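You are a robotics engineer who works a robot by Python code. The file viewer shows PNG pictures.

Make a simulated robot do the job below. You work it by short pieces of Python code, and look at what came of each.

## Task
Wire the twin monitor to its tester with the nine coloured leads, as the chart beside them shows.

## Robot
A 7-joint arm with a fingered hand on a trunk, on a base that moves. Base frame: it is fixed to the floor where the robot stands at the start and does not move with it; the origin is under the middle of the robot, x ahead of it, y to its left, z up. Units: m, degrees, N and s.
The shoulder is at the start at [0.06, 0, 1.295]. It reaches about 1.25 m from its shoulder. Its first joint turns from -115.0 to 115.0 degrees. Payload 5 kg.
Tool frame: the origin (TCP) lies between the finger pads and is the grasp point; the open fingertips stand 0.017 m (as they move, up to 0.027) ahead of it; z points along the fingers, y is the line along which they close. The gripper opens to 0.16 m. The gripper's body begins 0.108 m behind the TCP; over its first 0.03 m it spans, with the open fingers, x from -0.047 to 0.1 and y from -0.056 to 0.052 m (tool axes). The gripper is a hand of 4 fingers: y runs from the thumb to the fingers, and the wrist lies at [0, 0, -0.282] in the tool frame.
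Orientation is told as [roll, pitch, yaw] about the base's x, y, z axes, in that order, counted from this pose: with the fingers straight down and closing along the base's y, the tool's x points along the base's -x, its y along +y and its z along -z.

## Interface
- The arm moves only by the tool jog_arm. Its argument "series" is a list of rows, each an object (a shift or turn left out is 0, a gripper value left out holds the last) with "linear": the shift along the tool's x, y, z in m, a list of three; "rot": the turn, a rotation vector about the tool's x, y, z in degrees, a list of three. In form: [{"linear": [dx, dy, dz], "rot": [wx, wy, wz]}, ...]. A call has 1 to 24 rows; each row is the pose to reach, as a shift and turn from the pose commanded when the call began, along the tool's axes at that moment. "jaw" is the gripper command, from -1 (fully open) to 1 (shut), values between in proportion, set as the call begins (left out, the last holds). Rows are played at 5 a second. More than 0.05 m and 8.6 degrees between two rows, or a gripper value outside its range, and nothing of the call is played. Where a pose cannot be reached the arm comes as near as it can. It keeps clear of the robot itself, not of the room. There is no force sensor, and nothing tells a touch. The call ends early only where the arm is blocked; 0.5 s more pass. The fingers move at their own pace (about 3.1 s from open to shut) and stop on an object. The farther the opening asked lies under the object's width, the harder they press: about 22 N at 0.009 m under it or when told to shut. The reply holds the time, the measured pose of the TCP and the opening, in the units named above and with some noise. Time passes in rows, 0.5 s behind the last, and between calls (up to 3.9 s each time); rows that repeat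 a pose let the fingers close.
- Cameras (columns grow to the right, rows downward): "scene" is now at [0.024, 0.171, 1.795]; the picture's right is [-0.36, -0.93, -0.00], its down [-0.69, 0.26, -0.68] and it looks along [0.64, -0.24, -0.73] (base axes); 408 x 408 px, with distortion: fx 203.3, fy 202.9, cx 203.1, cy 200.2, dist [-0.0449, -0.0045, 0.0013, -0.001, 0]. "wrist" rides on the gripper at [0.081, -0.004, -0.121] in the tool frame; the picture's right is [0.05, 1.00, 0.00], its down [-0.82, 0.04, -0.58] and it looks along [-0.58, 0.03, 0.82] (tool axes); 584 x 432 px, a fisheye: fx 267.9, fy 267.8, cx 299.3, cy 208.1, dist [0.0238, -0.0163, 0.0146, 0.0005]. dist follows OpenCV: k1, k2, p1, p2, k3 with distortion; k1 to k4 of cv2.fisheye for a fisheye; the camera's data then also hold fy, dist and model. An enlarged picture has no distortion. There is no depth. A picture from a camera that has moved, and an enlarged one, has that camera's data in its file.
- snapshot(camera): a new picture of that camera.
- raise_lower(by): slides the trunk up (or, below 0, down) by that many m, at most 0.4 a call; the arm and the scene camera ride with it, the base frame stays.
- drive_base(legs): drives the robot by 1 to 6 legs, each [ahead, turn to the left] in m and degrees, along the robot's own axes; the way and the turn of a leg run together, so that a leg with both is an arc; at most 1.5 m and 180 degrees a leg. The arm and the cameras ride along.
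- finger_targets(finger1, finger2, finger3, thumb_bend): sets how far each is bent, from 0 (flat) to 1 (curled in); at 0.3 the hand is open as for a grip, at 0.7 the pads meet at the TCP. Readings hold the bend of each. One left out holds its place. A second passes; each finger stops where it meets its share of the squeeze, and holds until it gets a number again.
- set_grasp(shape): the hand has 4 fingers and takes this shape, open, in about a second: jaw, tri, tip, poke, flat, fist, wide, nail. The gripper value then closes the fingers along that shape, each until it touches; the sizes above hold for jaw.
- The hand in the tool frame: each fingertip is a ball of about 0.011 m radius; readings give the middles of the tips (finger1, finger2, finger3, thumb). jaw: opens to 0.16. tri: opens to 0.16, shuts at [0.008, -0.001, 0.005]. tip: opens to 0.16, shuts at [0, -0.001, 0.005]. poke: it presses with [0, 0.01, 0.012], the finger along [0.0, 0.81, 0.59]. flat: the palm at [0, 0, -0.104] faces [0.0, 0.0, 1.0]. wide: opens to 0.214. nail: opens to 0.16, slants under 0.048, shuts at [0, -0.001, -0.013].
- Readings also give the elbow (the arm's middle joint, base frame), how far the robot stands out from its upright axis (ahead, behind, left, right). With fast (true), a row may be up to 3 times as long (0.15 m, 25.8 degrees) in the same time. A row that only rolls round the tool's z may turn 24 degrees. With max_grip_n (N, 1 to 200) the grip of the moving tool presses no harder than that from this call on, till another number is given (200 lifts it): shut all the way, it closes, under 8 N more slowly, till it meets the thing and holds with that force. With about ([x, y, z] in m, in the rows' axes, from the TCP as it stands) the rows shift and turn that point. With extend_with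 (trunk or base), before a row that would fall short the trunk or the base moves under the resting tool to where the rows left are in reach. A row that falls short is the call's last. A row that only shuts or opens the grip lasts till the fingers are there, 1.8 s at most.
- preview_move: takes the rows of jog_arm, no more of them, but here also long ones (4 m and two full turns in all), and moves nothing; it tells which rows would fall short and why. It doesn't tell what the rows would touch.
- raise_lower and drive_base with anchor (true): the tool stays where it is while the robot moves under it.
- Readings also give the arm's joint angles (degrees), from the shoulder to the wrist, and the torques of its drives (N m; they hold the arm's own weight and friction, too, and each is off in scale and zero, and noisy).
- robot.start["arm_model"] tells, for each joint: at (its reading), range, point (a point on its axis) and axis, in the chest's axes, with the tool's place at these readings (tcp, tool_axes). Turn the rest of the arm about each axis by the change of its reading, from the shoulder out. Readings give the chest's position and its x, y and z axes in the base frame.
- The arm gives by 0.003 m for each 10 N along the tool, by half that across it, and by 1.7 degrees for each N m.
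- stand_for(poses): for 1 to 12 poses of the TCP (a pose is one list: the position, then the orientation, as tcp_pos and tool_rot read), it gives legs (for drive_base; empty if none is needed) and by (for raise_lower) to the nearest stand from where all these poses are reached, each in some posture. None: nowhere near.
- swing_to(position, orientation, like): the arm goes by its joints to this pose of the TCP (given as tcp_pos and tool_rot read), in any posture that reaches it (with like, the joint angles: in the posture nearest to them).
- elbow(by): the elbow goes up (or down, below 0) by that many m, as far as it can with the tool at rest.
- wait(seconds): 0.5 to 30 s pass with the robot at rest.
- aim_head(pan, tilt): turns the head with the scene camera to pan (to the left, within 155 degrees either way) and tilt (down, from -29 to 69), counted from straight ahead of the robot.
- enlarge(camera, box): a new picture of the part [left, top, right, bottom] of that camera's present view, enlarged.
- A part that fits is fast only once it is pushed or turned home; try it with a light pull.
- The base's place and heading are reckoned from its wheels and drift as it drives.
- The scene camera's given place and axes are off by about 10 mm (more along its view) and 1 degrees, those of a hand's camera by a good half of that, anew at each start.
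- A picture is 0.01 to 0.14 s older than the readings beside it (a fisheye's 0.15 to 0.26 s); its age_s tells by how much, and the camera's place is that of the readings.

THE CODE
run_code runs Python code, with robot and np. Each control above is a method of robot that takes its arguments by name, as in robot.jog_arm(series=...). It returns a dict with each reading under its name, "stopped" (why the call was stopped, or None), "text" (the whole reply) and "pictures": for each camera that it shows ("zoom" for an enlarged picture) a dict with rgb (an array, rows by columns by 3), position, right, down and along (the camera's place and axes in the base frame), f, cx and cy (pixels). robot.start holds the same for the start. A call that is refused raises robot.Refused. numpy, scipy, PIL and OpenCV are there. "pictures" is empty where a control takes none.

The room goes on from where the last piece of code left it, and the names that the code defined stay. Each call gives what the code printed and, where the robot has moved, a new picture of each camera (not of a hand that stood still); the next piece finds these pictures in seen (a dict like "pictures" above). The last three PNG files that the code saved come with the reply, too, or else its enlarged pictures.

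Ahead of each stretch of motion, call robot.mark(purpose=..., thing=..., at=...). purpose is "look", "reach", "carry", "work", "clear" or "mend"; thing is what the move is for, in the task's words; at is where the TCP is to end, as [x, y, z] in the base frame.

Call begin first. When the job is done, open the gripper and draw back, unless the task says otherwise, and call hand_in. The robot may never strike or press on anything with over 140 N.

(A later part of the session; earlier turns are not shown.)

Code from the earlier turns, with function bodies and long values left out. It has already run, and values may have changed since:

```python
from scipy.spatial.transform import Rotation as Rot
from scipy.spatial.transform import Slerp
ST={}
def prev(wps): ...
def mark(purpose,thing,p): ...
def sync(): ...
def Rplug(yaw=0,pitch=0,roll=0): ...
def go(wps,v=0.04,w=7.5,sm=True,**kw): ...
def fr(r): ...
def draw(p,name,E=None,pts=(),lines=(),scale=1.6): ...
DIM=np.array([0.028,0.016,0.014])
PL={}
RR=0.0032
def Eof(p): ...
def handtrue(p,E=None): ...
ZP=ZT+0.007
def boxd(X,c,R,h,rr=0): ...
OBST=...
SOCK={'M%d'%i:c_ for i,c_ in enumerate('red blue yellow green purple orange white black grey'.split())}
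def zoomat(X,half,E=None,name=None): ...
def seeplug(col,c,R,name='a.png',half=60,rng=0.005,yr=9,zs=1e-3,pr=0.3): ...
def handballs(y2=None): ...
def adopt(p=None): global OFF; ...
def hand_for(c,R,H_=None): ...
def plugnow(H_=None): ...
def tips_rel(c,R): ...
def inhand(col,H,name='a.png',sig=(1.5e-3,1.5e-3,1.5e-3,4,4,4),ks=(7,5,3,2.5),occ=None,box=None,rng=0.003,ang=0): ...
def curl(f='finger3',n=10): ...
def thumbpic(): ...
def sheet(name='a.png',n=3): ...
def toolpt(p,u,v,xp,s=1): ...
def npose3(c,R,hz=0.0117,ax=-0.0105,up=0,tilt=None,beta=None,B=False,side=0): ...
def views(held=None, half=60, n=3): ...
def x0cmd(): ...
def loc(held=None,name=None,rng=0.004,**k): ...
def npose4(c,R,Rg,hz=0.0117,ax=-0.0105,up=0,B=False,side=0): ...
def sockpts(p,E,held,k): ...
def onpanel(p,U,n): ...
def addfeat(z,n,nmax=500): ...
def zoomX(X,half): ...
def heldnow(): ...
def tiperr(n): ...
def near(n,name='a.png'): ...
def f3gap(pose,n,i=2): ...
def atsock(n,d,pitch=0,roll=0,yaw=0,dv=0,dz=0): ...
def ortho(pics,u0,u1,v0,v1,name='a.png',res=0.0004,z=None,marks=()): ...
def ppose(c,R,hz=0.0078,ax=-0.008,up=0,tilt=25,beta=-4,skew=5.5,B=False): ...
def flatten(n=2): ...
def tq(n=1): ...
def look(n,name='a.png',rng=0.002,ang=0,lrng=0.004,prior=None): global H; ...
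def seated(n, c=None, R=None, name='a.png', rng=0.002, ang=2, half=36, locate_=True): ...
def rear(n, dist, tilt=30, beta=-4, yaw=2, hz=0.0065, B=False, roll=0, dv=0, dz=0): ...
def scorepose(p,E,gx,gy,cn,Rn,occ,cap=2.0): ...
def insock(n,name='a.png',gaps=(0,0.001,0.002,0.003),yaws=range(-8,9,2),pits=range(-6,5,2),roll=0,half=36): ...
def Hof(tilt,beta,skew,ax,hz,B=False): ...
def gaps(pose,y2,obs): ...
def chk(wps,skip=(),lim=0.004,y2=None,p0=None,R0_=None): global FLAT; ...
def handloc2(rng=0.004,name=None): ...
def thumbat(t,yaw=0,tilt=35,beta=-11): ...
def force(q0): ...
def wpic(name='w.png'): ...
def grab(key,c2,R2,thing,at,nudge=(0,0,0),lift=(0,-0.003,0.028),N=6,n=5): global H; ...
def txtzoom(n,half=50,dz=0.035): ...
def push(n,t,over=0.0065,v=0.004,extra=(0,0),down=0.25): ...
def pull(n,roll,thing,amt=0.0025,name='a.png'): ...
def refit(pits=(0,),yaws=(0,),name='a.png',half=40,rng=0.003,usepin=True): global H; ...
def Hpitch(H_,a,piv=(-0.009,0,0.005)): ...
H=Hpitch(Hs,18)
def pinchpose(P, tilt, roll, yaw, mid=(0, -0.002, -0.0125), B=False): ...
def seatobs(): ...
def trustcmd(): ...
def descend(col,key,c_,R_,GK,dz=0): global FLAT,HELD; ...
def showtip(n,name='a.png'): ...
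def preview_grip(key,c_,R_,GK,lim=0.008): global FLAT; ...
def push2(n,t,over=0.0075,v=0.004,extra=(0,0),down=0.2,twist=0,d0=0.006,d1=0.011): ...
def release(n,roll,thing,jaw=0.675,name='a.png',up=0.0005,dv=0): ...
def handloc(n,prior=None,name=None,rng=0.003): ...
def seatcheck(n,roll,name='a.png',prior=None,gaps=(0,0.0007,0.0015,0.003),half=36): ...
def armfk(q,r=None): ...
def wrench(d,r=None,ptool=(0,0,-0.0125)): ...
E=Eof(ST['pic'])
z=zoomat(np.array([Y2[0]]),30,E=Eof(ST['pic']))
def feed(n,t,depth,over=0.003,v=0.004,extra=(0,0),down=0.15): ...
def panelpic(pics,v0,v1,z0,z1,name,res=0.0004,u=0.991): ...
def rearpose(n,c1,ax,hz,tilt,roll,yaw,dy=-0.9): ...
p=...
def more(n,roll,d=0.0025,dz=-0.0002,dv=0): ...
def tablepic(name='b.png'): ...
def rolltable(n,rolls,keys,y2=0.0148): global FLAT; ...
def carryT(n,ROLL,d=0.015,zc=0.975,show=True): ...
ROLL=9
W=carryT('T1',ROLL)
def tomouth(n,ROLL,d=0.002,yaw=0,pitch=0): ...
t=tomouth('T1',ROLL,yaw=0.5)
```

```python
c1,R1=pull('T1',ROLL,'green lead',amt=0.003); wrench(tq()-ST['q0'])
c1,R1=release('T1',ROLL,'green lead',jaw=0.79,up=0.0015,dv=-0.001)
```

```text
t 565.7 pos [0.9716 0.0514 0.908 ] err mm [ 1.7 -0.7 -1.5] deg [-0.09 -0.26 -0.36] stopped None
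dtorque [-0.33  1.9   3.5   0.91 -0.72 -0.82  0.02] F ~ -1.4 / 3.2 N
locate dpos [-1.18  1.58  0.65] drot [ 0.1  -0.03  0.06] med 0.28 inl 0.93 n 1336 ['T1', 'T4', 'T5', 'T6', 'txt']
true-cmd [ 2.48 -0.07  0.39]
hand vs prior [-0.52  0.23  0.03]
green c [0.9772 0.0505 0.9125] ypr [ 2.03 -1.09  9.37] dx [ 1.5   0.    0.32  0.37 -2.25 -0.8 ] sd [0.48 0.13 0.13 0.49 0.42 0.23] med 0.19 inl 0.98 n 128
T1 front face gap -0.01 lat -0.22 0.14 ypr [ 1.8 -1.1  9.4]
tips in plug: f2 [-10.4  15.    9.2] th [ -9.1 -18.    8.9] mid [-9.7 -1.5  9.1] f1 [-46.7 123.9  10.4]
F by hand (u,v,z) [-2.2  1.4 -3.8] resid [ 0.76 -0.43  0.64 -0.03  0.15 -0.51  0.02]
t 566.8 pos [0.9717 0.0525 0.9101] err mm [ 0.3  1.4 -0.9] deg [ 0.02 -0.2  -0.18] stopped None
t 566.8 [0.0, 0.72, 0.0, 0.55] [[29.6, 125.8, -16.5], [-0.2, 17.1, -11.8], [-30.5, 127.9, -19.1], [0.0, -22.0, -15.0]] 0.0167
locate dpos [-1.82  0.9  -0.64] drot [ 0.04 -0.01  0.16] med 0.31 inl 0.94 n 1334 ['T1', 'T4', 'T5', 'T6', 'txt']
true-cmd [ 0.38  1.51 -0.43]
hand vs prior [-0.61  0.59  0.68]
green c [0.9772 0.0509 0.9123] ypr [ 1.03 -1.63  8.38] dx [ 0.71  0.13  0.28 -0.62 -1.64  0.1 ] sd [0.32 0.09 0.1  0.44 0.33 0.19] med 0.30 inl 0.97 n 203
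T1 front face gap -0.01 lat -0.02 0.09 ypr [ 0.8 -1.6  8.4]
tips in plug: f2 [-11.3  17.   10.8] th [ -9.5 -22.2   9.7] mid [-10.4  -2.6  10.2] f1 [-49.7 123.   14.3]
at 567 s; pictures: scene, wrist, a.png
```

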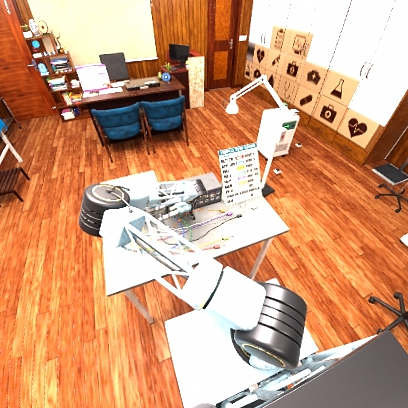

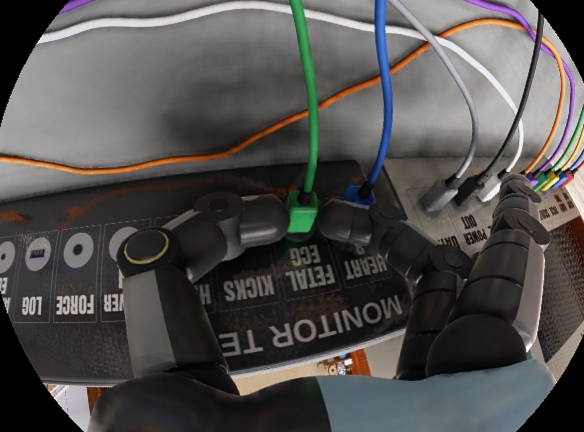

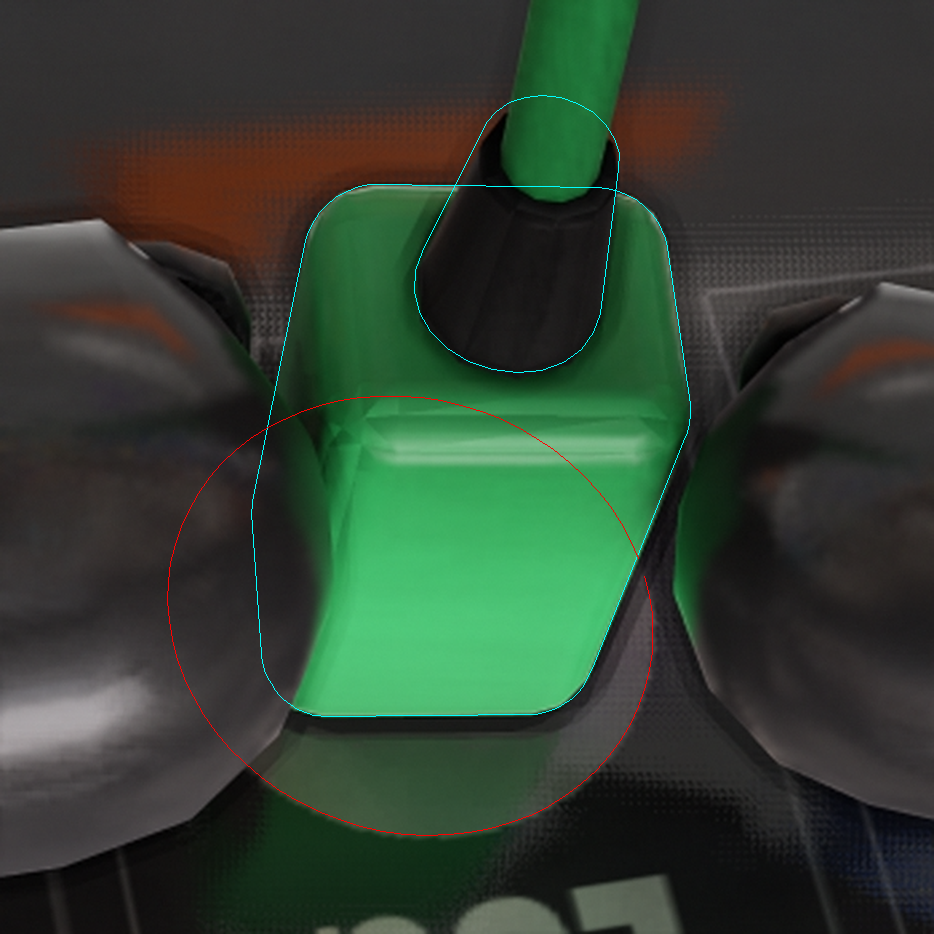

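```python
HELD=None; tablepic()
c,R=PL['orangeR']; res_=[]
FLAT=True; N,P=handballs(0.0215); FLAT=None; N=np.array(N)
ob={k:OBST[k] for k in('tester','chart','table')}; ob['purpleR']=(PL['purpleR'][0],PL['purpleR'][1],DIM/2,RR)
for ax in (-0.004,-0.007,-0.009):
  for hz in (0.008,0.0095):
    for tilt in (-5,0,5,10):
      for beta in (0,2,3.5):
        for skew in (-8,-4,0,4,8):
            g=ppose(c,R,hz=hz,ax=ax,tilt=tilt,beta=beta,skew=skew,B=True); X=g[0]+P[:,:3]@g[1].T; d={}
            for k,(c_,R_,h,rr) in ob.items():
                dd=boxd(X,c_,R_,h,rr)-P[:,3]; d[k]=(round(dd.min()*1000,1),N[dd.argmin()])
            res_.append((min(d['tester'][0],d['chart'][0]-1,d['table'][0]+4,d['purpleR'][0]),ax,hz,tilt,beta,skew,d))
for r in sorted(res_,key=lambda r:-r[0])[:10]: print(r)
```

```text
(np.float64(4.8), -0.009, 0.0095, 0, 2, 4, {'tester': (np.float64(5.9), np.str_('th.2')), 'chart': (np.float64(5.8), np.str_('th.2')), 'table': (np.float64(2.8), np.str_('f1.0')), 'purpleR': (np.float64(28.6), np.str_('f2.0'))})
(np.float64(4.7), -0.007, 0.008, 0, 2, 0, {'tester': (np.float64(4.7), np.str_('th.2')), 'chart': (np.float64(6.0), np.str_('th.2')), 'table': (np.float64(1.3), np.str_('f1.0')), 'purpleR': (np.float64(25.0), np.str_('f2.0'))})
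(np.float64(4.7), -0.007, 0.0095, 0, 2, 0, {'tester': (np.float64(4.7), np.str_('th.2')), 'chart': (np.float64(6.5), np.str_('th.2')), 'table': (np.float64(2.8), np.str_('f1.0')), 'purpleR': (np.float64(25.1), np.str_('f2.0'))})
(np.float64(4.4), -0.004, 0.0095, 0, 2, 0, {'tester': (np.float64(6.2), np.str_('th.2')), 'chart': (np.float64(5.4), np.str_('th.2')), 'table': (np.float64(2.8), np.str_('f1.0')), 'purpleR': (np.float64(22.2), np.str_('f2.0'))})
(np.float64(4.3), -0.009, 0.008, 0, 2, 4, {'tester': (np.float64(5.9), np.str_('th.2')), 'chart': (np.float64(5.3), np.str_('th.2')), 'table': (np.float64(1.3), np.str_('f1.0')), 'purpleR': (np.float64(28.5), np.str_('f2.0'))})
(np.float64(4.2), -0.004, 0.0095, -5, 2, -4, {'tester': (np.float64(6.1), np.str_('th.2')), 'chart': (np.float64(5.2), np.str_('th.2')), 'table': (np.float64(0.2), np.str_('f1.0')), 'purpleR': (np.float64(20.8), np.str_('f2.0'))})
(np.float64(4.2), -0.004, 0.0095, -5, 2, 8, {'tester': (np.float64(14.1), np.str_('palm')), 'chart': (np.float64(5.7), np.str_('th.2')), 'table': (np.float64(0.2), np.str_('f1.0')), 'purpleR': (np.float64(25.4), np.str_('f2.0'))})
(np.float64(4.2), -0.007, 0.0095, -5, 2, -4, {'tester': (np.float64(4.6), np.str_('th.2')), 'chart': (np.float64(6.3), np.str_('th.2')), 'table': (np.float64(0.2), np.str_('f1.0')), 'purpleR': (np.float64(23.8), np.str_('f2.0'))})
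(np.float64(4.2), -0.007, 0.0095, -5, 2, 8, {'tester': (np.float64(12.6), np.str_('palm')), 'chart': (np.float64(5.2), np.str_('th.2')), 'table': (np.float64(0.2), np.str_('f1.0')), 'purpleR': (np.float64(28.4), np.str_('f2.0'))})
(np.float64(4.2), -0.007, 0.0095, 0, 2, 4, {'tester': (np.float64(7.0), np.str_('th.2')), 'chart': (np.float64(5.2), np.str_('th.2')), 'table': (np.float64(2.8), np.str_('f1.0')), 'purpleR': (np.float64(26.7), np.str_('f2.0'))})
at 567 s; pictures: b.png
```

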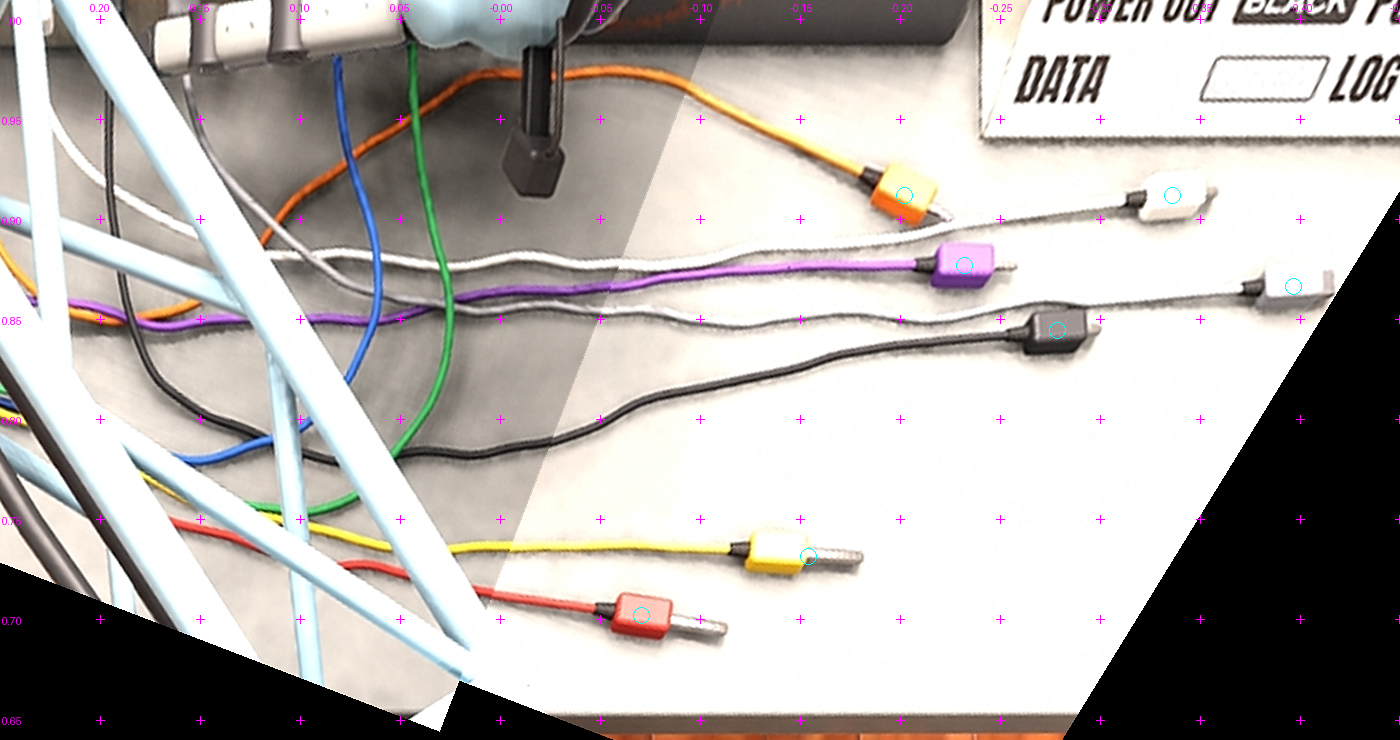

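```python
PL['yellowR']=(np.array([0.7345,-0.140,ZP]),Rplug(-94,0,0))
adopt()
c,R=PL['orangeR']; GKB=dict(hz=0.009,ax=-0.007,tilt=0,beta=2,skew=1,B=True)
hv=ppose(c,R,up=0.022,**GKB); hv=(hv[0]+[-0.006,0.004,0],hv[1]); p0=ST['cp']; Rc=ST['cR']; sl=Slerp([0,1],Rot.from_matrix([Rc,hv[1]]))
W=[(p0+[-0.008,-0.001,0.018],Rc,0.01),(p0+[-0.05,-0.01,0.045],sl(0.03).as_matrix()),(np.array([0.875,-0.07,0.95]),sl(0.65).as_matrix()),(hv[0]+[-0.02,0.012,0.015],hv[1]),hv,hv,hv]
print(prev(W)[:22]); chk(W,y2=0.0215,lim=0.012)
mark('clear','green lead',W[1][0])
go(W[:1]*3,sm=False,jaw=0.735); fr(ST['r'])
handloc('T1',prior=W[0][0],rng=0.004)
for n,roll in (('T0',7.5),('T1',8.5)):
    cc,RR_=insock(n,name='a.png' if n=='T0' else None,gaps=(0,0.0007,0.0015,0.002),yaws=range(-2,3,1),pits=range(-2,3,1),roll=roll)
```

```text
every row is in reach

near: {'monitor-f3.0': (5.1, 0), 'T0-f2.0': (7.9, 0), 'T1-th.0': (6.9, 0), 'tester-th.2': (11.2, 57)} of 60
t 567.8 pos [0.963  0.0509 0.9295] err mm [-0.7 -0.7  0.9] deg [ 0.04 -0.07 -0.11] stopped None
t 567.8 [0.01, 0.7, 0.01, 0.55] [[29.9, 125.0, -14.3], [-0.6, 21.1, -10.4], [-30.0, 126.1, -15.4], [0.1, -22.8, -13.8]] 0.0199
locate dpos [-1.57  0.86 -1.27] drot [-0.06 -0.04  0.12] med 0.32 inl 0.91 n 1529 ['T0', 'T1', 'T4', 'T5', 'T6', 'T7', 'T8', 'txt']
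true-cmd [-0.42 -0.98  0.29]
blue c [0.9761 0.0864 0.9131] ypr [1.33 0.66 7.3 ] dx [-1.01 -0.2   0.2  -0.2   0.67  0.05] sd [0.26 0.13 0.22 0.65 0.39 0.26] med 0.22 inl 0.97 n 180
T0 front face gap 1.00 lat -0.54 0.35 ypr [1.1 0.7 7.3]
green c [0.977  0.0509 0.9124] ypr [ 0.98 -1.39  8.3 ] dx [-0.22  0.03  0.36 -0.2  -1.4   0.  ] sd [0.34 0.06 0.13 0.46 0.39 0.17] med 0.21 inl 1.00 n 244
T1 front face gap 0.21 lat -0.12 0.20 ypr [ 0.8 -1.4  8.3]
at 568 s; pictures: scene, wrist, a.png
```

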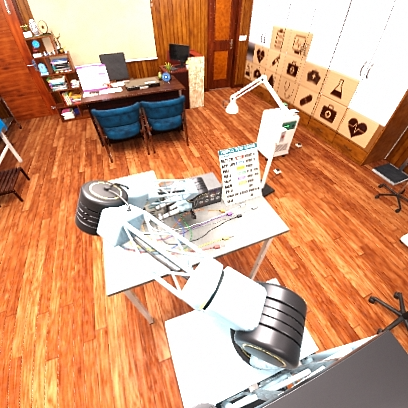

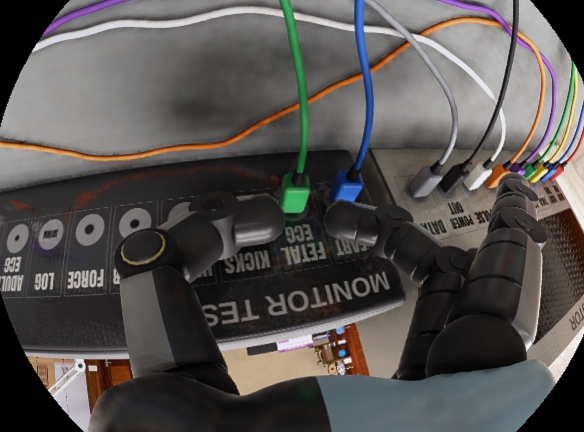

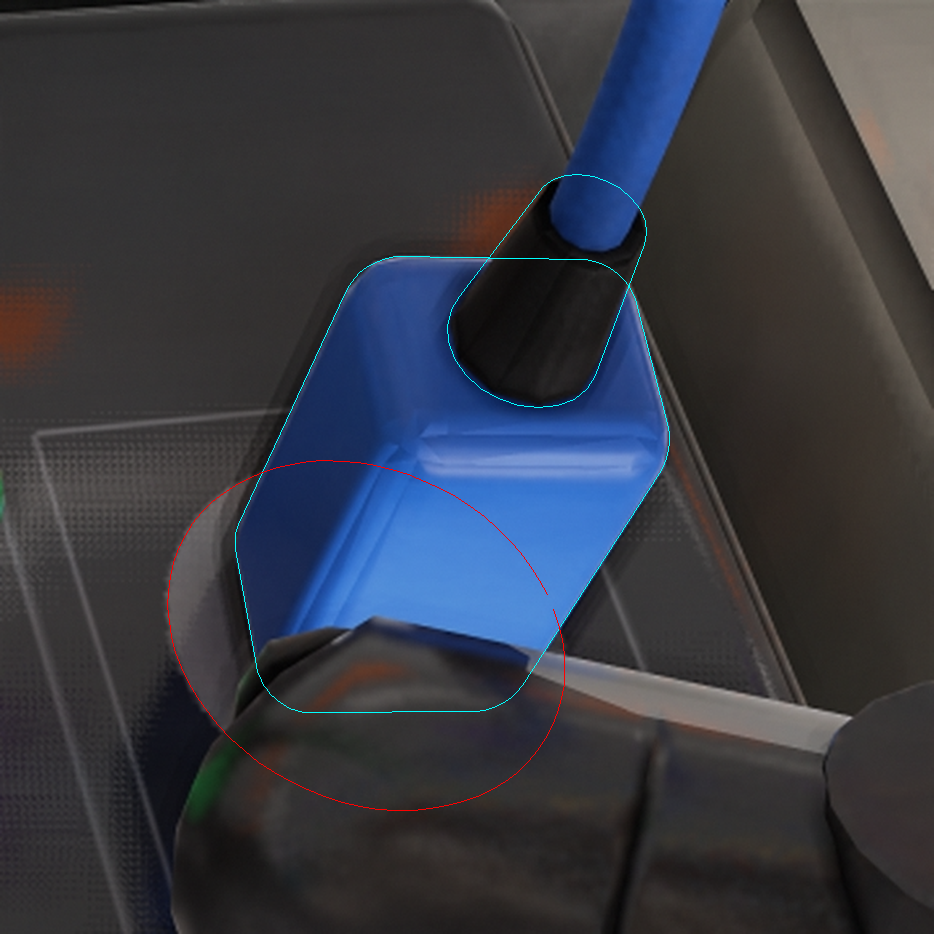

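```python
mark('reach','orange lead, tester end',ppose(c,R,**GKB)[0])
go(W[1:],v=0.03); fr(ST['r']); print(ST['r']['joint angles'])
trustcmd(); c,R=seeplug('orange',c,R,zs=3e-3,half=60)
```

```text
t 571.3 pos [ 0.9084 -0.194   0.8845] err mm [-1.1 -2.4 -1.8] deg [ 0.09  0.34 -0.18] stopped None
t 571.3 [0.01, 0.7, 0.01, 0.55] [[29.9, 125.0, -14.3], [-0.6, 21.1, -10.4], [-30.0, 126.1, -15.4], [0.1, -22.8, -13.8]] 0.0199
[-29.5, 88.7, -73.8, 99.6, -87.5, -72.6, -40.1]
orange c [ 0.9138 -0.2016  0.8682] ypr [-117.66    0.01   -0.08] dx [ 0.24 -0.35  0.38 -0.08  0.01 -0.66] sd [0.15 0.03 0.31 0.27 0.3  0.17] med 0.25 inl 0.92 n 266
at 571 s; pictures: scene, wrist, a.png
```

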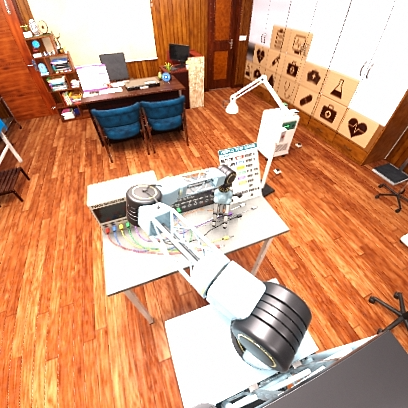

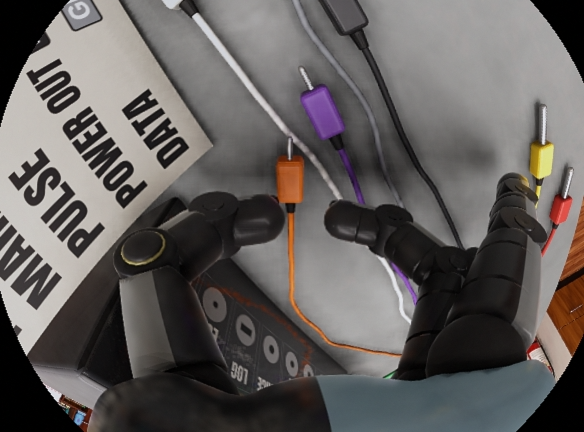

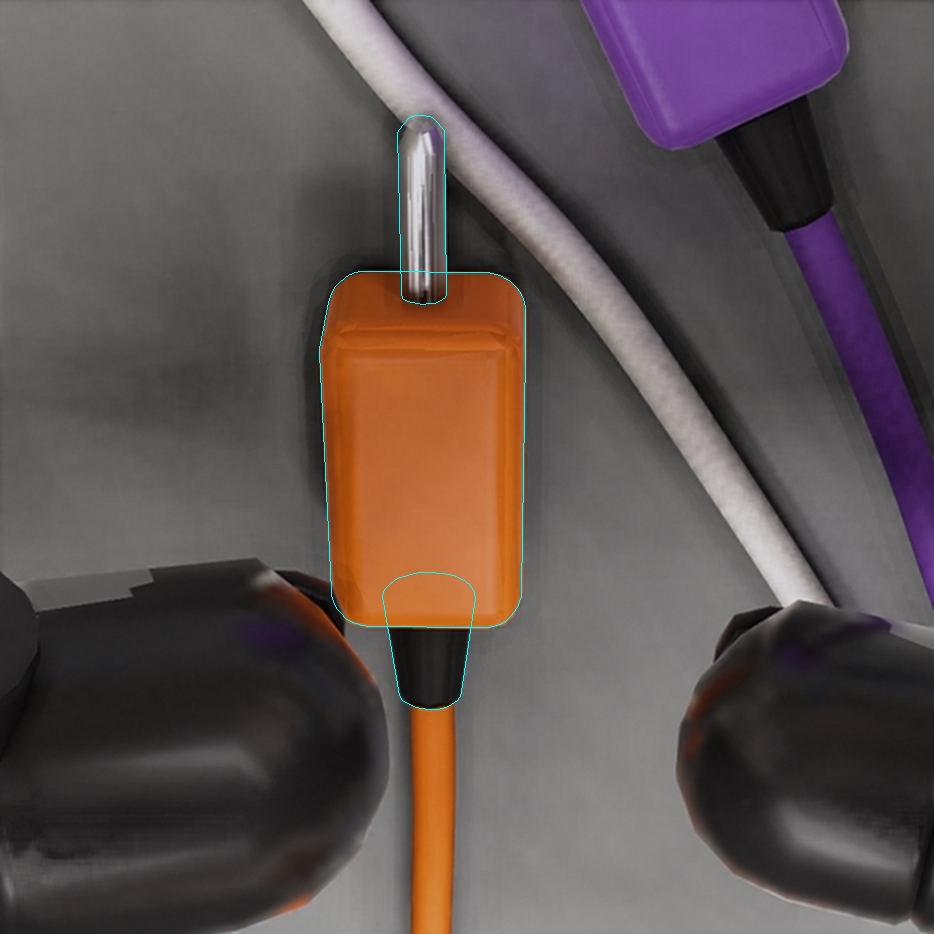

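```python
handloc2(name='b.png'); c,R=seeplug('orange',c,R,zs=3e-3,half=60,name=None)
FLAT=True
for sk in (0,3,6):
    for ax in (-0.005,-0.008):
        g=ppose(c,R,**dict(GKB,skew=sk,ax=ax)); print(sk,ax,gaps(g,0.0211,ob))
FLAT=None
p=ST['pic']; E=Eof(p); cc_,Rr_,h_,_=OBST['chart']
edge=np.array([cc_+Rr_@np.array([-h_[0],h_[1],s]) for s in np.linspace(-h_[2],-h_[2]+0.1,12)])
te=np.array([[0.992,-0.228,z] for z in np.linspace(0.865,0.995,12)])
z=zoomat(np.array([[0.965,-0.24,0.89]]),110,E=E); draw(z,'a.png',E=Eof(z),pts=[(edge,'red'),(te,'cyan')])
```

```text
locate dpos [0.64 1.73 0.6 ] drot [ 0.02 -0.07  0.08] med 0.62 inl 0.84 n 358 ['T5', 'T6', 'T7', 'txt']
true-cmd [ 1.54 -1.88 -0.53]
orange c [ 0.9154 -0.2035  0.8678] ypr [-117.61    0.03   -0.09] dx [ 0.25  0.27  0.01 -0.01  0.02  0.05] sd [0.16 0.03 0.32 0.26 0.3  0.16] med 0.28 inl 0.93 n 266
Traceback (most recent call last):
  File "code319", line 1, in <module>
    handloc2(name='b.png'); c,R=seeplug('orange',c,R,zs=3e-3,half=60,name=None)
                                ~~~~~~~^^^^^^^^^^^^^^^^^^^^^^^^^^^^^^^^^^^^^^^^
  File "code70", line 24, in seeplug
    draw(z,name,E=Eof(z),lines=pluglines(z,col,c,R,E=Eof(z))); ST['z']=z
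    ~~~~^^^^^^^^^^^^^^^^^^^^^^^^^^^^^^^^^^^^^^^^^^^^^^^^^^^^^
  File "code25", line 10, in draw
    im.save(name)
    ~~~~~~~^^^^^^
ValueError: unknown file extension:
at 571 s; pictures: b.png
```

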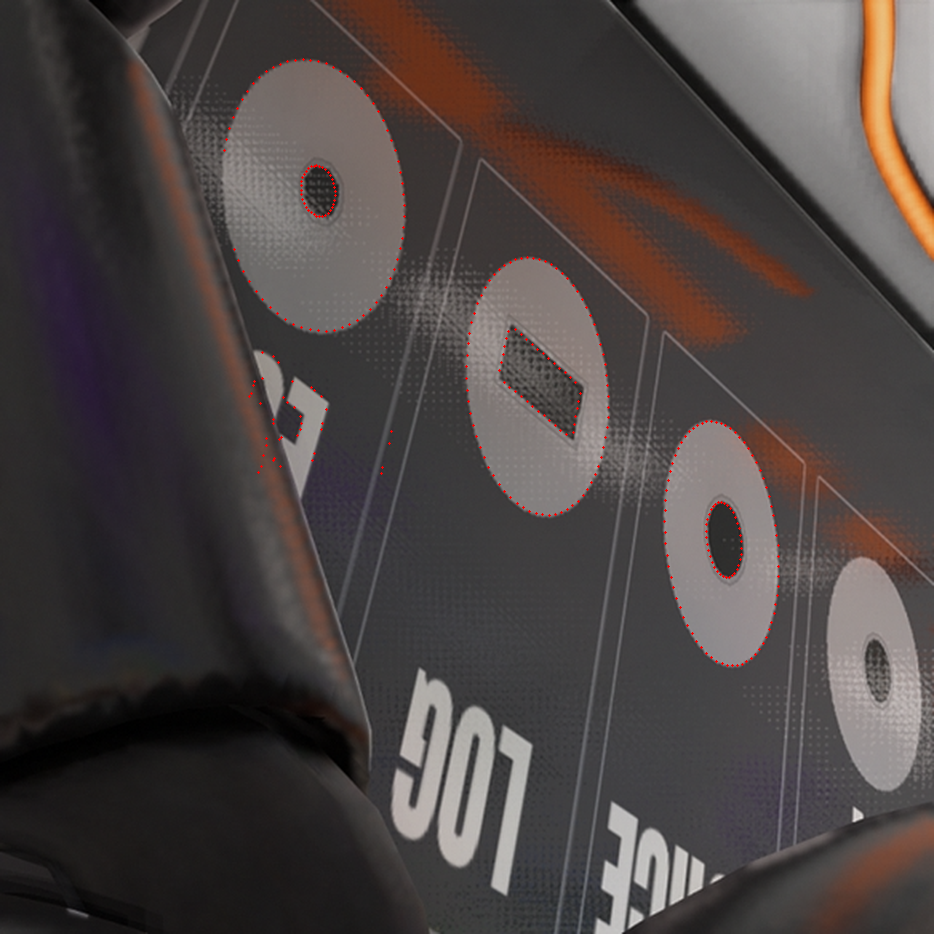

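```python
c,R=seeplug('orange',c,R,zs=3e-3,half=60,name='c.png')
FLAT=True
for sk in (0,3,6,9):
    for ax in (-0.003,-0.006,-0.009):
        g=ppose(c,R,**dict(GKB,skew=sk,ax=ax)); print(sk,ax,gaps(g,0.0211,ob))
FLAT=None
p=ST['pic']; E=Eof(p); cc_,Rr_,h_,_=OBST['chart']
edge=np.array([cc_+Rr_@np.array([-h_[0],h_[1],s]) for s in np.linspace(-h_[2],-h_[2]+0.1,12)])
te=np.array([[0.992,-0.228,z] for z in np.linspace(0.865,0.995,12)])
z=zoomat(np.array([[0.965,-0.24,0.89]]),110,E=E); draw(z,'a.png',E=Eof(z),pts=[(edge,'red'),(te,'cyan')])
```

```text
orange c [ 0.9154 -0.2035  0.8678] ypr [-117.61    0.03   -0.09] dx [ 0.25  0.27  0.   -0.01  0.02  0.06] sd [0.16 0.03 0.32 0.26 0.3  0.16] med 0.29 inl 0.92 n 266
0 -0.003 tester th.2   2.8 | chart th.2   3.2 | table f1.0   2.5 | purpleR f2.0  20.0
0 -0.006 tester th.2   1.4 | chart th.2   4.7 | table f1.0   2.5 | purpleR f2.0  22.9
0 -0.009 tester th.2  -0.0 | chart th.2   6.4 | table f1.0   2.5 | purpleR f2.0  25.9
3 -0.003 tester th.2   4.7 | chart th.2   2.0 | table f1.0   2.5 | purpleR f2.0  21.1
3 -0.006 tester th.2   3.0 | chart th.2   3.2 | table f1.0   2.5 | purpleR f2.0  24.1
3 -0.009 tester th.2   1.6 | chart th.2   4.6 | table f1.0   2.5 | purpleR f2.0  27.1
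6 -0.003 tester palm   6.6 | chart th.2   1.5 | table f1.0   2.5 | purpleR f2.0  22.3
6 -0.006 tester th.2   5.1 | chart th.2   2.2 | table f1.0   2.5 | purpleR f2.0  25.2
6 -0.009 tester th.2   3.3 | chart th.2   3.3 | table f1.0   2.5 | purpleR f2.0  28.2
9 -0.003 tester palm   6.2 | chart th.2   1.5 | table f1.0   2.5 | purpleR f2.0  23.4
9 -0.006 tester palm   4.8 | chart th.2   1.8 | table f1.0   2.5 | purpleR f2.0  26.4
9 -0.009 tester palm   3.4 | chart th.2   2.5 | table f1.0   2.5 | purpleR f2.0  29.4
at 571 s; pictures: c.png, a.png
```

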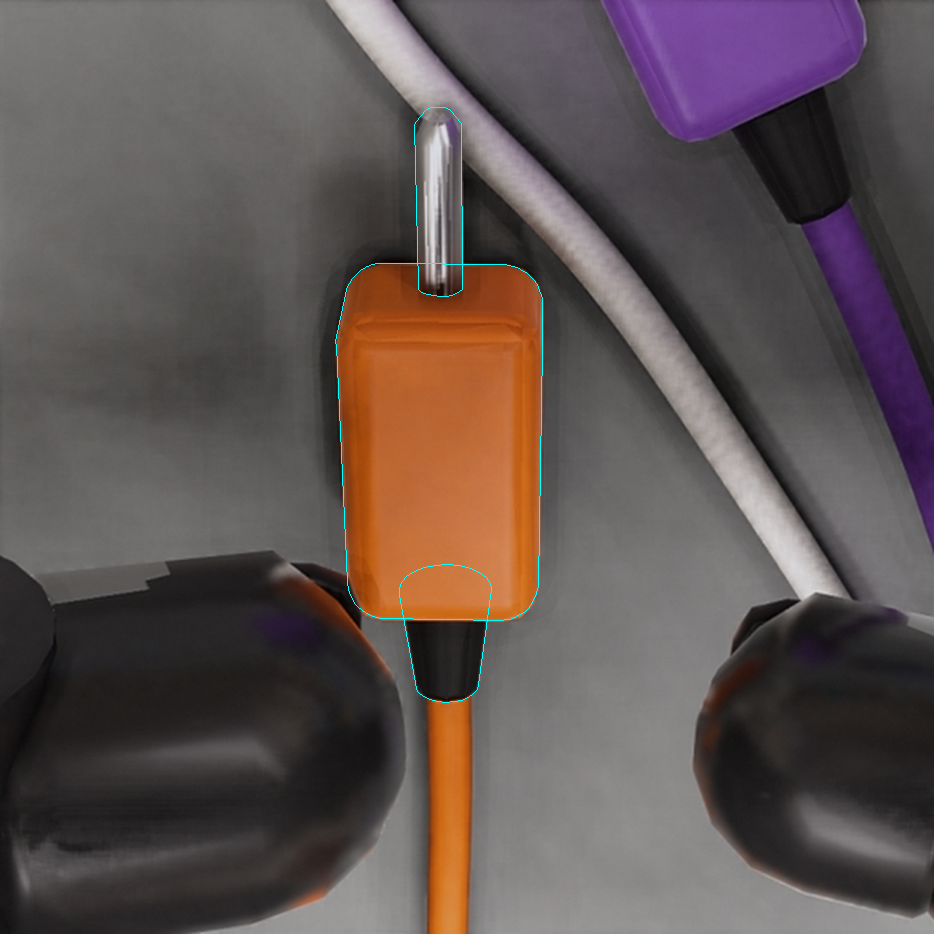

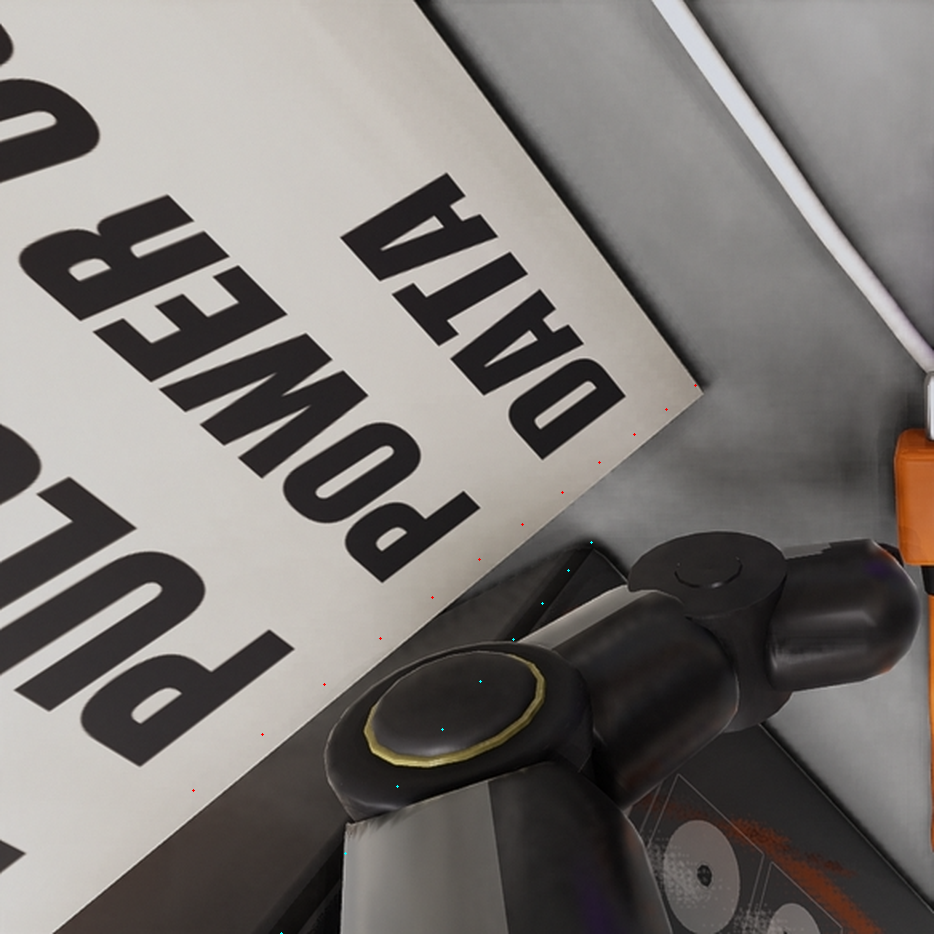

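```python
cc_,Rr_,h_,rr_=OBST['chart']; OBST['chart']=(cc_+[0,0.001,0],Rr_,[h_[0],h_[1]+0.001,h_[2]],rr_); ob['chart']=OBST['chart']
adopt(); GKB=dict(hz=0.0088,ax=-0.008,tilt=0,beta=2,skew=4,B=True); g=ppose(c,R,**GKB); Ly=g[1][:,1]*[1,1,0]; HELD='orange'
W=[(g[0]+Ly*0.003+[0,0,0.013],g[1],0.008),(g[0]+Ly*0.003+[0,0,0.0055],g[1],0.004),(g[0]+Ly*0.0062+[0,0,0.003],g[1],0.004),(g[0]+Ly*0.0075,g[1],0.004),(g[0]+Ly*0.0075,g[1]),(g[0]+Ly*0.0075,g[1])]
chk(W,y2=0.0211,lim=0.012,skip=('orangeR','orangeRpin','orangeRrel'))
ST['q0']=tq(); go(W,sm=False); wrench(tq()-ST['q0']); fr(ST['r'])
sync(); c2,R2=seeplug('orange',c+Ly*0.005,R,zs=3e-3,half=50,rng=0.004); q=tips_rel(c2,R2)
```

```text
near: {'tester-th.2': (5.1, 1), 'chart-th.2': (6.6, 3), 'table-f1.0': (2.3, 6)} of 9
t 573.1 pos [ 0.913  -0.1905  0.8658] err mm [0.8 1.7 1.7] deg [-0.15 -0.36 -0.2 ] stopped None
F by hand (u,v,z) [ 1.9 -2.4 -2.2] resid [ 0.32  0.24 -0.26 -0.58 -0.42 -0.97  0.13]
t 573.1 [0.01, 0.7, 0.01, 0.55] [[29.9, 125.0, -14.3], [-0.6, 21.1, -10.4], [-30.0, 126.1, -15.4], [0.1, -22.8, -13.8]] 0.02
orange c [ 0.9107 -0.2018  0.8674] ypr [-119.49    0.1    -0.1 ] dx [-0.24  0.16 -0.37 -0.01  0.07  1.12] sd [0.1  0.02 0.17 0.24 0.28 0.11] med 0.22 inl 0.94 n 358
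tips in plug: f2 [-10.5 -24.7   7.2] th [-8.  19.  12.4] mid [-9.3 -2.9  9.8] f1 [  15.7 -129.8    6.7]
at 573 s; pictures: scene, wrist, a.png
```

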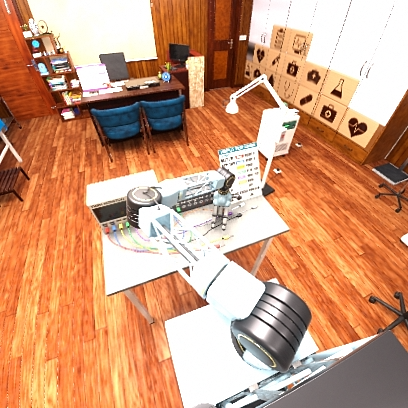

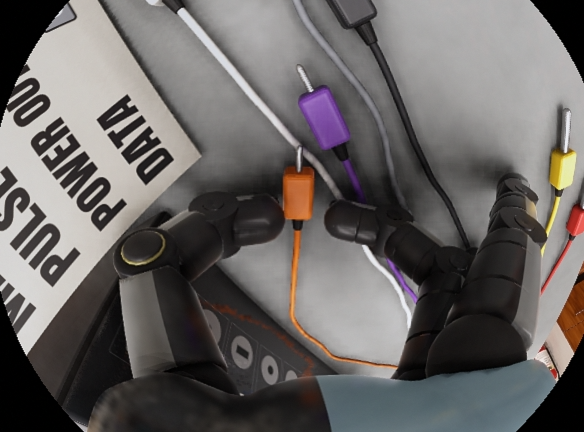

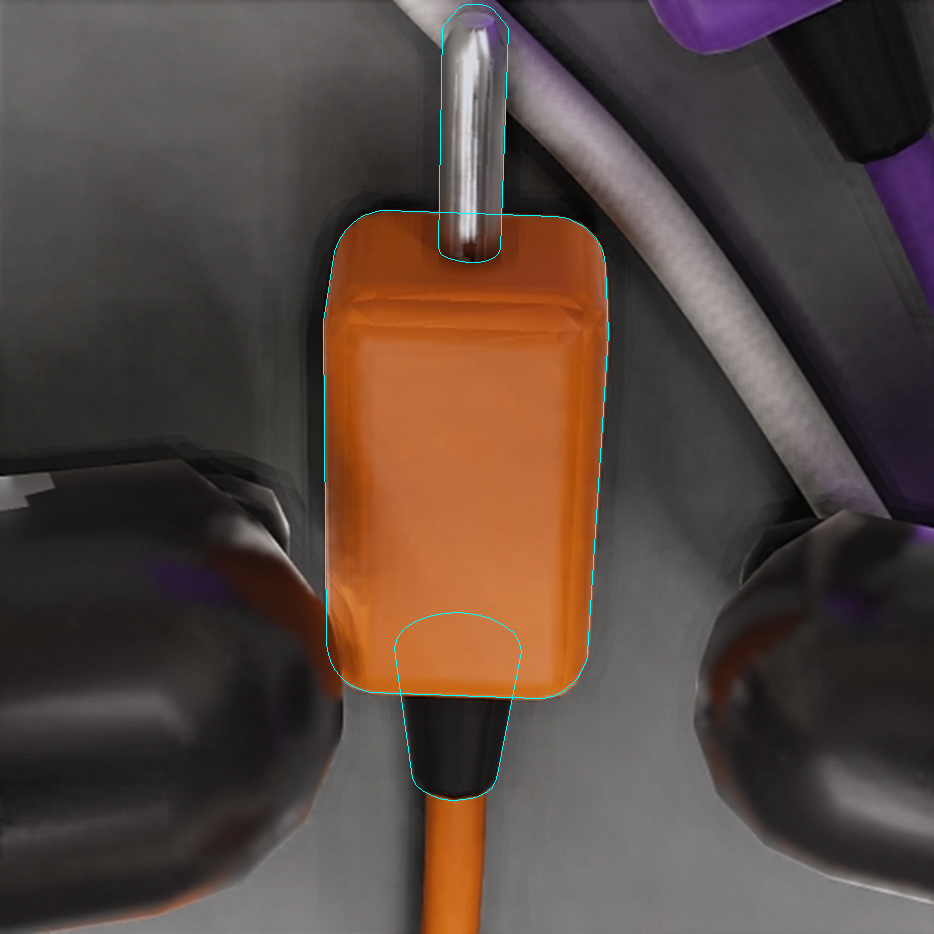

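```python
c,R=c2,R2; Ly=ST['cR'][:,1]*[1,1,0]
hp,hR=handtrue(ST['pic']); dcmd=ST['cp']-hp
g=ppose(c+Ly*0.002,R,hz=0.0083,ax=-0.008,tilt=0,beta=-0.5,skew=3,B=True); FLAT=True; print(gaps(g,0.0211,ob)); FLAT=None
g=(g[0]+dcmd,g[1])
go([g,g],sm=False); sync(); c2,R2=seeplug('orange',c,R,zs=3e-3,half=50,rng=0.003); q=tips_rel(c2,R2)
grab('orangeR',c2,R2,'orange lead, over the other leads to free table',np.array([0.797,-0.183,0.863]),lift=(-0.006,0.003,0.03))
```

```text
tester palm   7.0 | chart th.2   4.1 | table f2.0   3.0 | purpleR f2.0  27.0
t 573.8 pos [ 0.9136 -0.1916  0.8638] err mm [1.7 1.4 1.6] deg [-0.18 -0.11  0.1 ] stopped None
orange c [ 0.9109 -0.2016  0.8678] ypr [-120.83    0.15    0.05] dx [ 0.04 -0.02  0.04  0.16  0.05 -1.35] sd [0.1  0.02 0.17 0.24 0.28 0.1 ] med 0.23 inl 0.95 n 364
tips in plug: f2 [ -9.3 -23.7   6. ] th [-7.4 20.2  9.1] mid [-8.3 -1.7  7.6] f1 [  18.4 -128.3   10.9]
t 576.3 pos [ 0.9108 -0.1893  0.8668] err mm [-1.1  3.8  4.5] deg [ 0.48  0.79 -0.24] stopped None
t 576.3 [0.17, 0.73, 0.17, 0.57] [[29.6, 105.5, -0.6], [0.4, 14.7, -12.2], [-30.0, 107.1, -1.6], [0.3, -20.5, -13.8]] 0.0121
t 577.4 pos [ 0.9067 -0.1888  0.8922] err mm [ 0.8  1.2 -0. ] deg [-0.15 -0.14 -0.25] stopped None
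t 577.4 [0.23, 0.73, 0.21, 0.57] [[29.3, 100.4, 3.2], [0.4, 14.7, -12.2], [-30.1, 102.0, 2.3], [0.3, -20.5, -13.8]] 0.0121
orange c [ 0.9027 -0.1979  0.8962] ypr [-121.37    1.25   -0.73] dx [-0.01 -0.16 -0.07 -0.78  1.06 -0.18] sd [0.09 0.03 0.15 0.3  0.59 0.2 ] med 0.38 inl 0.94 n 250
tips in plug [[-8.0, -15.7, 7.3], [-7.2, 19.5, 9.1]] H [ 7.82 -1.13 -4.66] tilt 1.2 change mm [-0.22 -1.71  0.16] deg [-0.78  1.06 -0.18]
at 577 s; pictures: scene, wrist, a.png
```

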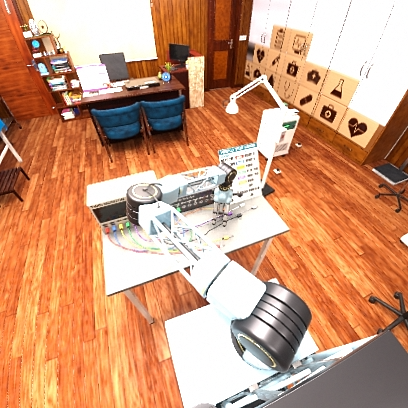

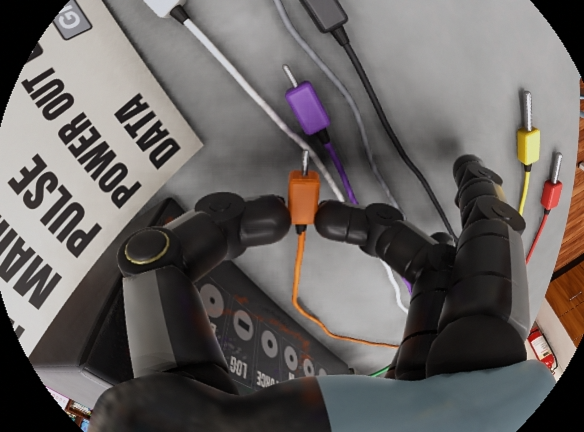

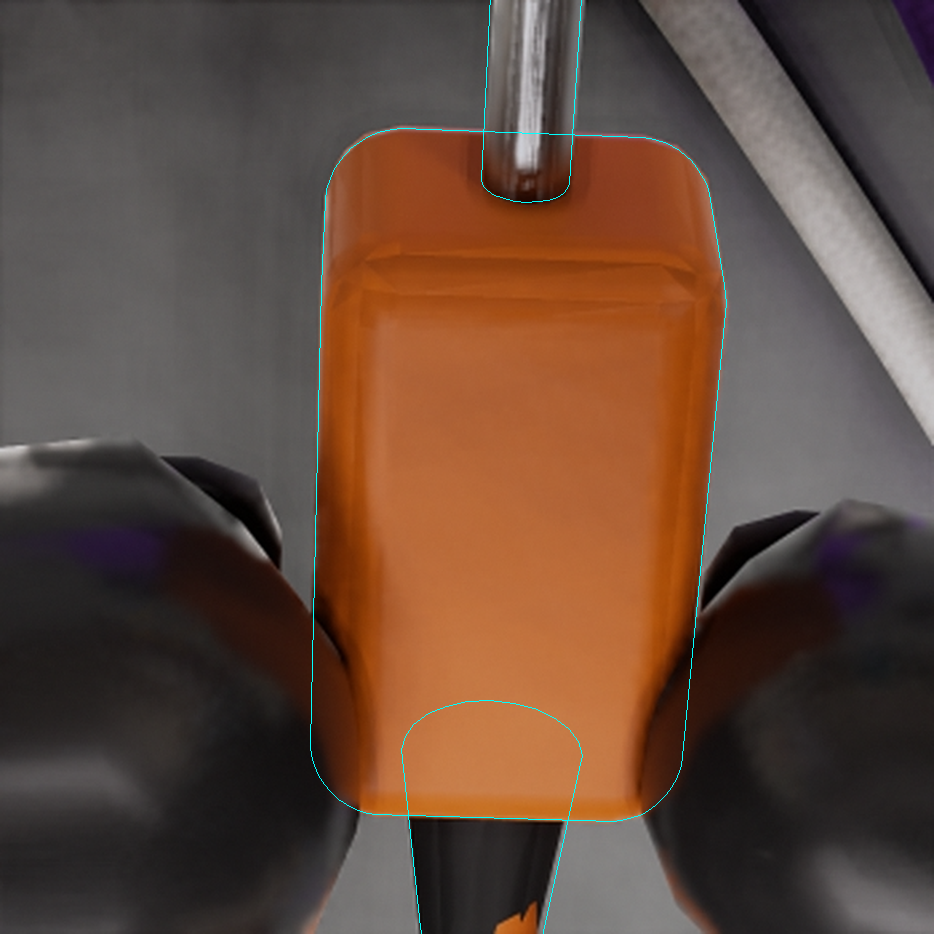

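```python
adopt(); cd=np.array([0.795,-0.192,ZP]); Rd=Rplug(-100,0,0); g=hand_for(cd,Rd); p0=ST['cp']; sl=Slerp([0,1],Rot.from_matrix([ST['cR'],g[1]]))
W=[(p0+[-0.03,0.003,0.010],sl(0.25).as_matrix()),(g[0]+[0.02,0,0.038],sl(0.9).as_matrix()),(g[0]+[0,0,0.03],g[1])]
chk(W+[g],y2=0.021,lim=0.01)
go(W,v=0.025); flatten()
go([(g[0]+[0,0,0.008],g[1],0.012),(g[0]+[0,0,0.0005],g[1],0.005),(g[0]+[0,0,0.0005],g[1])],sm=False); fr(ST['r'])
trustcmd(); H=inhand('orange',H,rng=0.001); print(plugnow()[0])
```

```text
near: {'table-f2.0': (2.4, 25)} of 26
t 579.1 pos [ 0.7927 -0.1847  0.8942] err mm [-2.8 -0.5  1.2] deg [ 0.16  0.02 -0.09] stopped None
t 580.9 [0.08, 0.73, 0.07, 0.57] [[30.5, 117.8, -9.4], [0.4, 14.7, -12.2], [-30.1, 119.6, -9.5], [0.3, -20.5, -13.8]] 0.1261
t 582.2 pos [ 0.7956 -0.1832  0.8641] err mm [0.1 1.  0.7] deg [ 0.17  0.12 -0.09] stopped None
t 582.2 [0.07, 0.73, 0.06, 0.57] [[30.3, 119.4, -10.9], [0.4, 14.7, -12.2], [-30.0, 120.1, -11.5], [0.3, -20.5, -13.8]] 0.1275
orange c [ 0.795  -0.1923  0.8687] ypr [-100.51    0.38   -0.07] dx [ 0.31 -0.11  0.39  0.08  0.24 -0.42] sd [0.08 0.03 0.15 0.28 0.62 0.18] med 0.31 inl 0.98 n 252
tips in plug [[-8.2, -15.8, 6.9], [-7.7, 19.4, 8.7]] H [ 8.13 -1.17 -5.04] tilt 1.4 change mm [0.3  0.03 0.38] deg [ 0.08  0.24 -0.42]
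[ 0.795  -0.1923  0.8687]
at 582 s; pictures: scene, wrist, a.png
```

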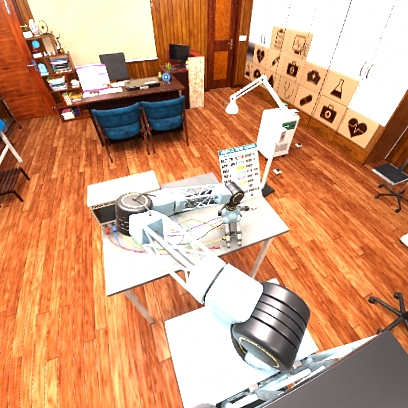

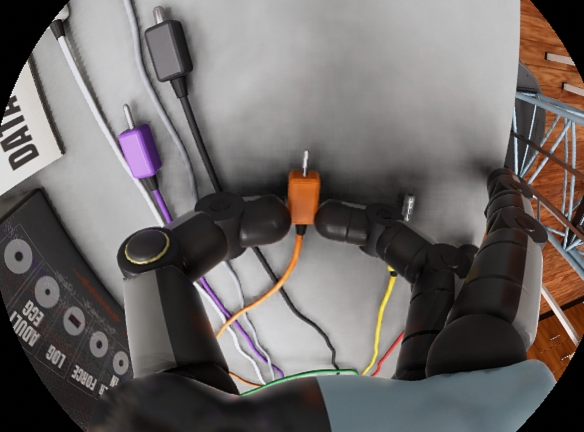

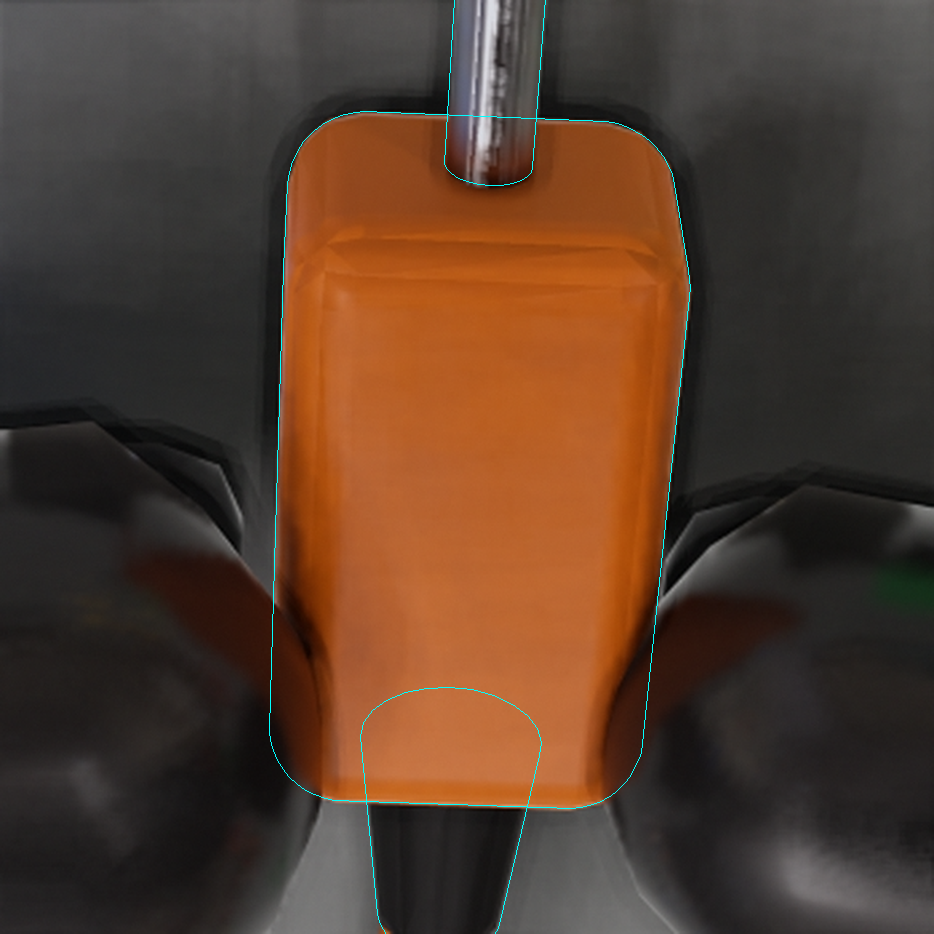

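```python
c,R=plugnow(); p0=ST['cp'].copy(); Rc=ST['cR']
mark('clear','orange lead',p0+[0,0,0.03])
go([(p0-[0,0,0.0006],Rc)]*3+[(p0+[0,0,0.006],Rc),(p0+[0,0,0.02],Rc),(p0+[0,0,0.028],Rc),(p0+[0,0,0.028],Rc)],sm=False,jaw=0.70); fr(ST['r']); HELD=None
trustcmd(); c,R=seeplug('orange',c,R,zs=3e-3,half=70,yr=15); PL['orangeR']=(np.array([c[0],c[1],ZP]),R)
GK=dict(hz=0.0075,ax=-0.0115,tilt=25.5,beta=-5.3,skew=2); preview_grip('orangeR',*PL['orangeR'],GK,lim=0.012)
```

```text
t 584.7 pos [ 0.7937 -0.1828  0.8923] err mm [-1.7  1.4  0.8] deg [ 0.13  0.17 -0.06] stopped None
t 584.7 [0.01, 0.69, 0.01, 0.54] [[29.9, 125.2, -14.8], [0.6, 23.4, -12.3], [-30.2, 124.9, -14.7], [-0.8, -25.1, -14.4]] 0.0239
orange c [ 0.7925 -0.196   0.8655] ypr [-120.91    0.33   -0.22] dx [-0.93 -0.04 -2.29 -0.01 -0.   -5.4 ] sd [0.23 0.13 0.67 0.3  0.3  0.29] med 0.26 inl 0.78 n 222
{'hz': 0.0075, 'ax': -0.0115, 'tilt': 25.5, 'beta': -5.3, 'skew': 2} ['table-th.0 1.0', 'yellowR-th.1 8.1']
    table {'th': 1.0, 'f1': 2.4, 'f2': 3.9, 'f3': 28.9, 'cam': 58.6}
at 585 s; pictures: scene, wrist, a.png
```

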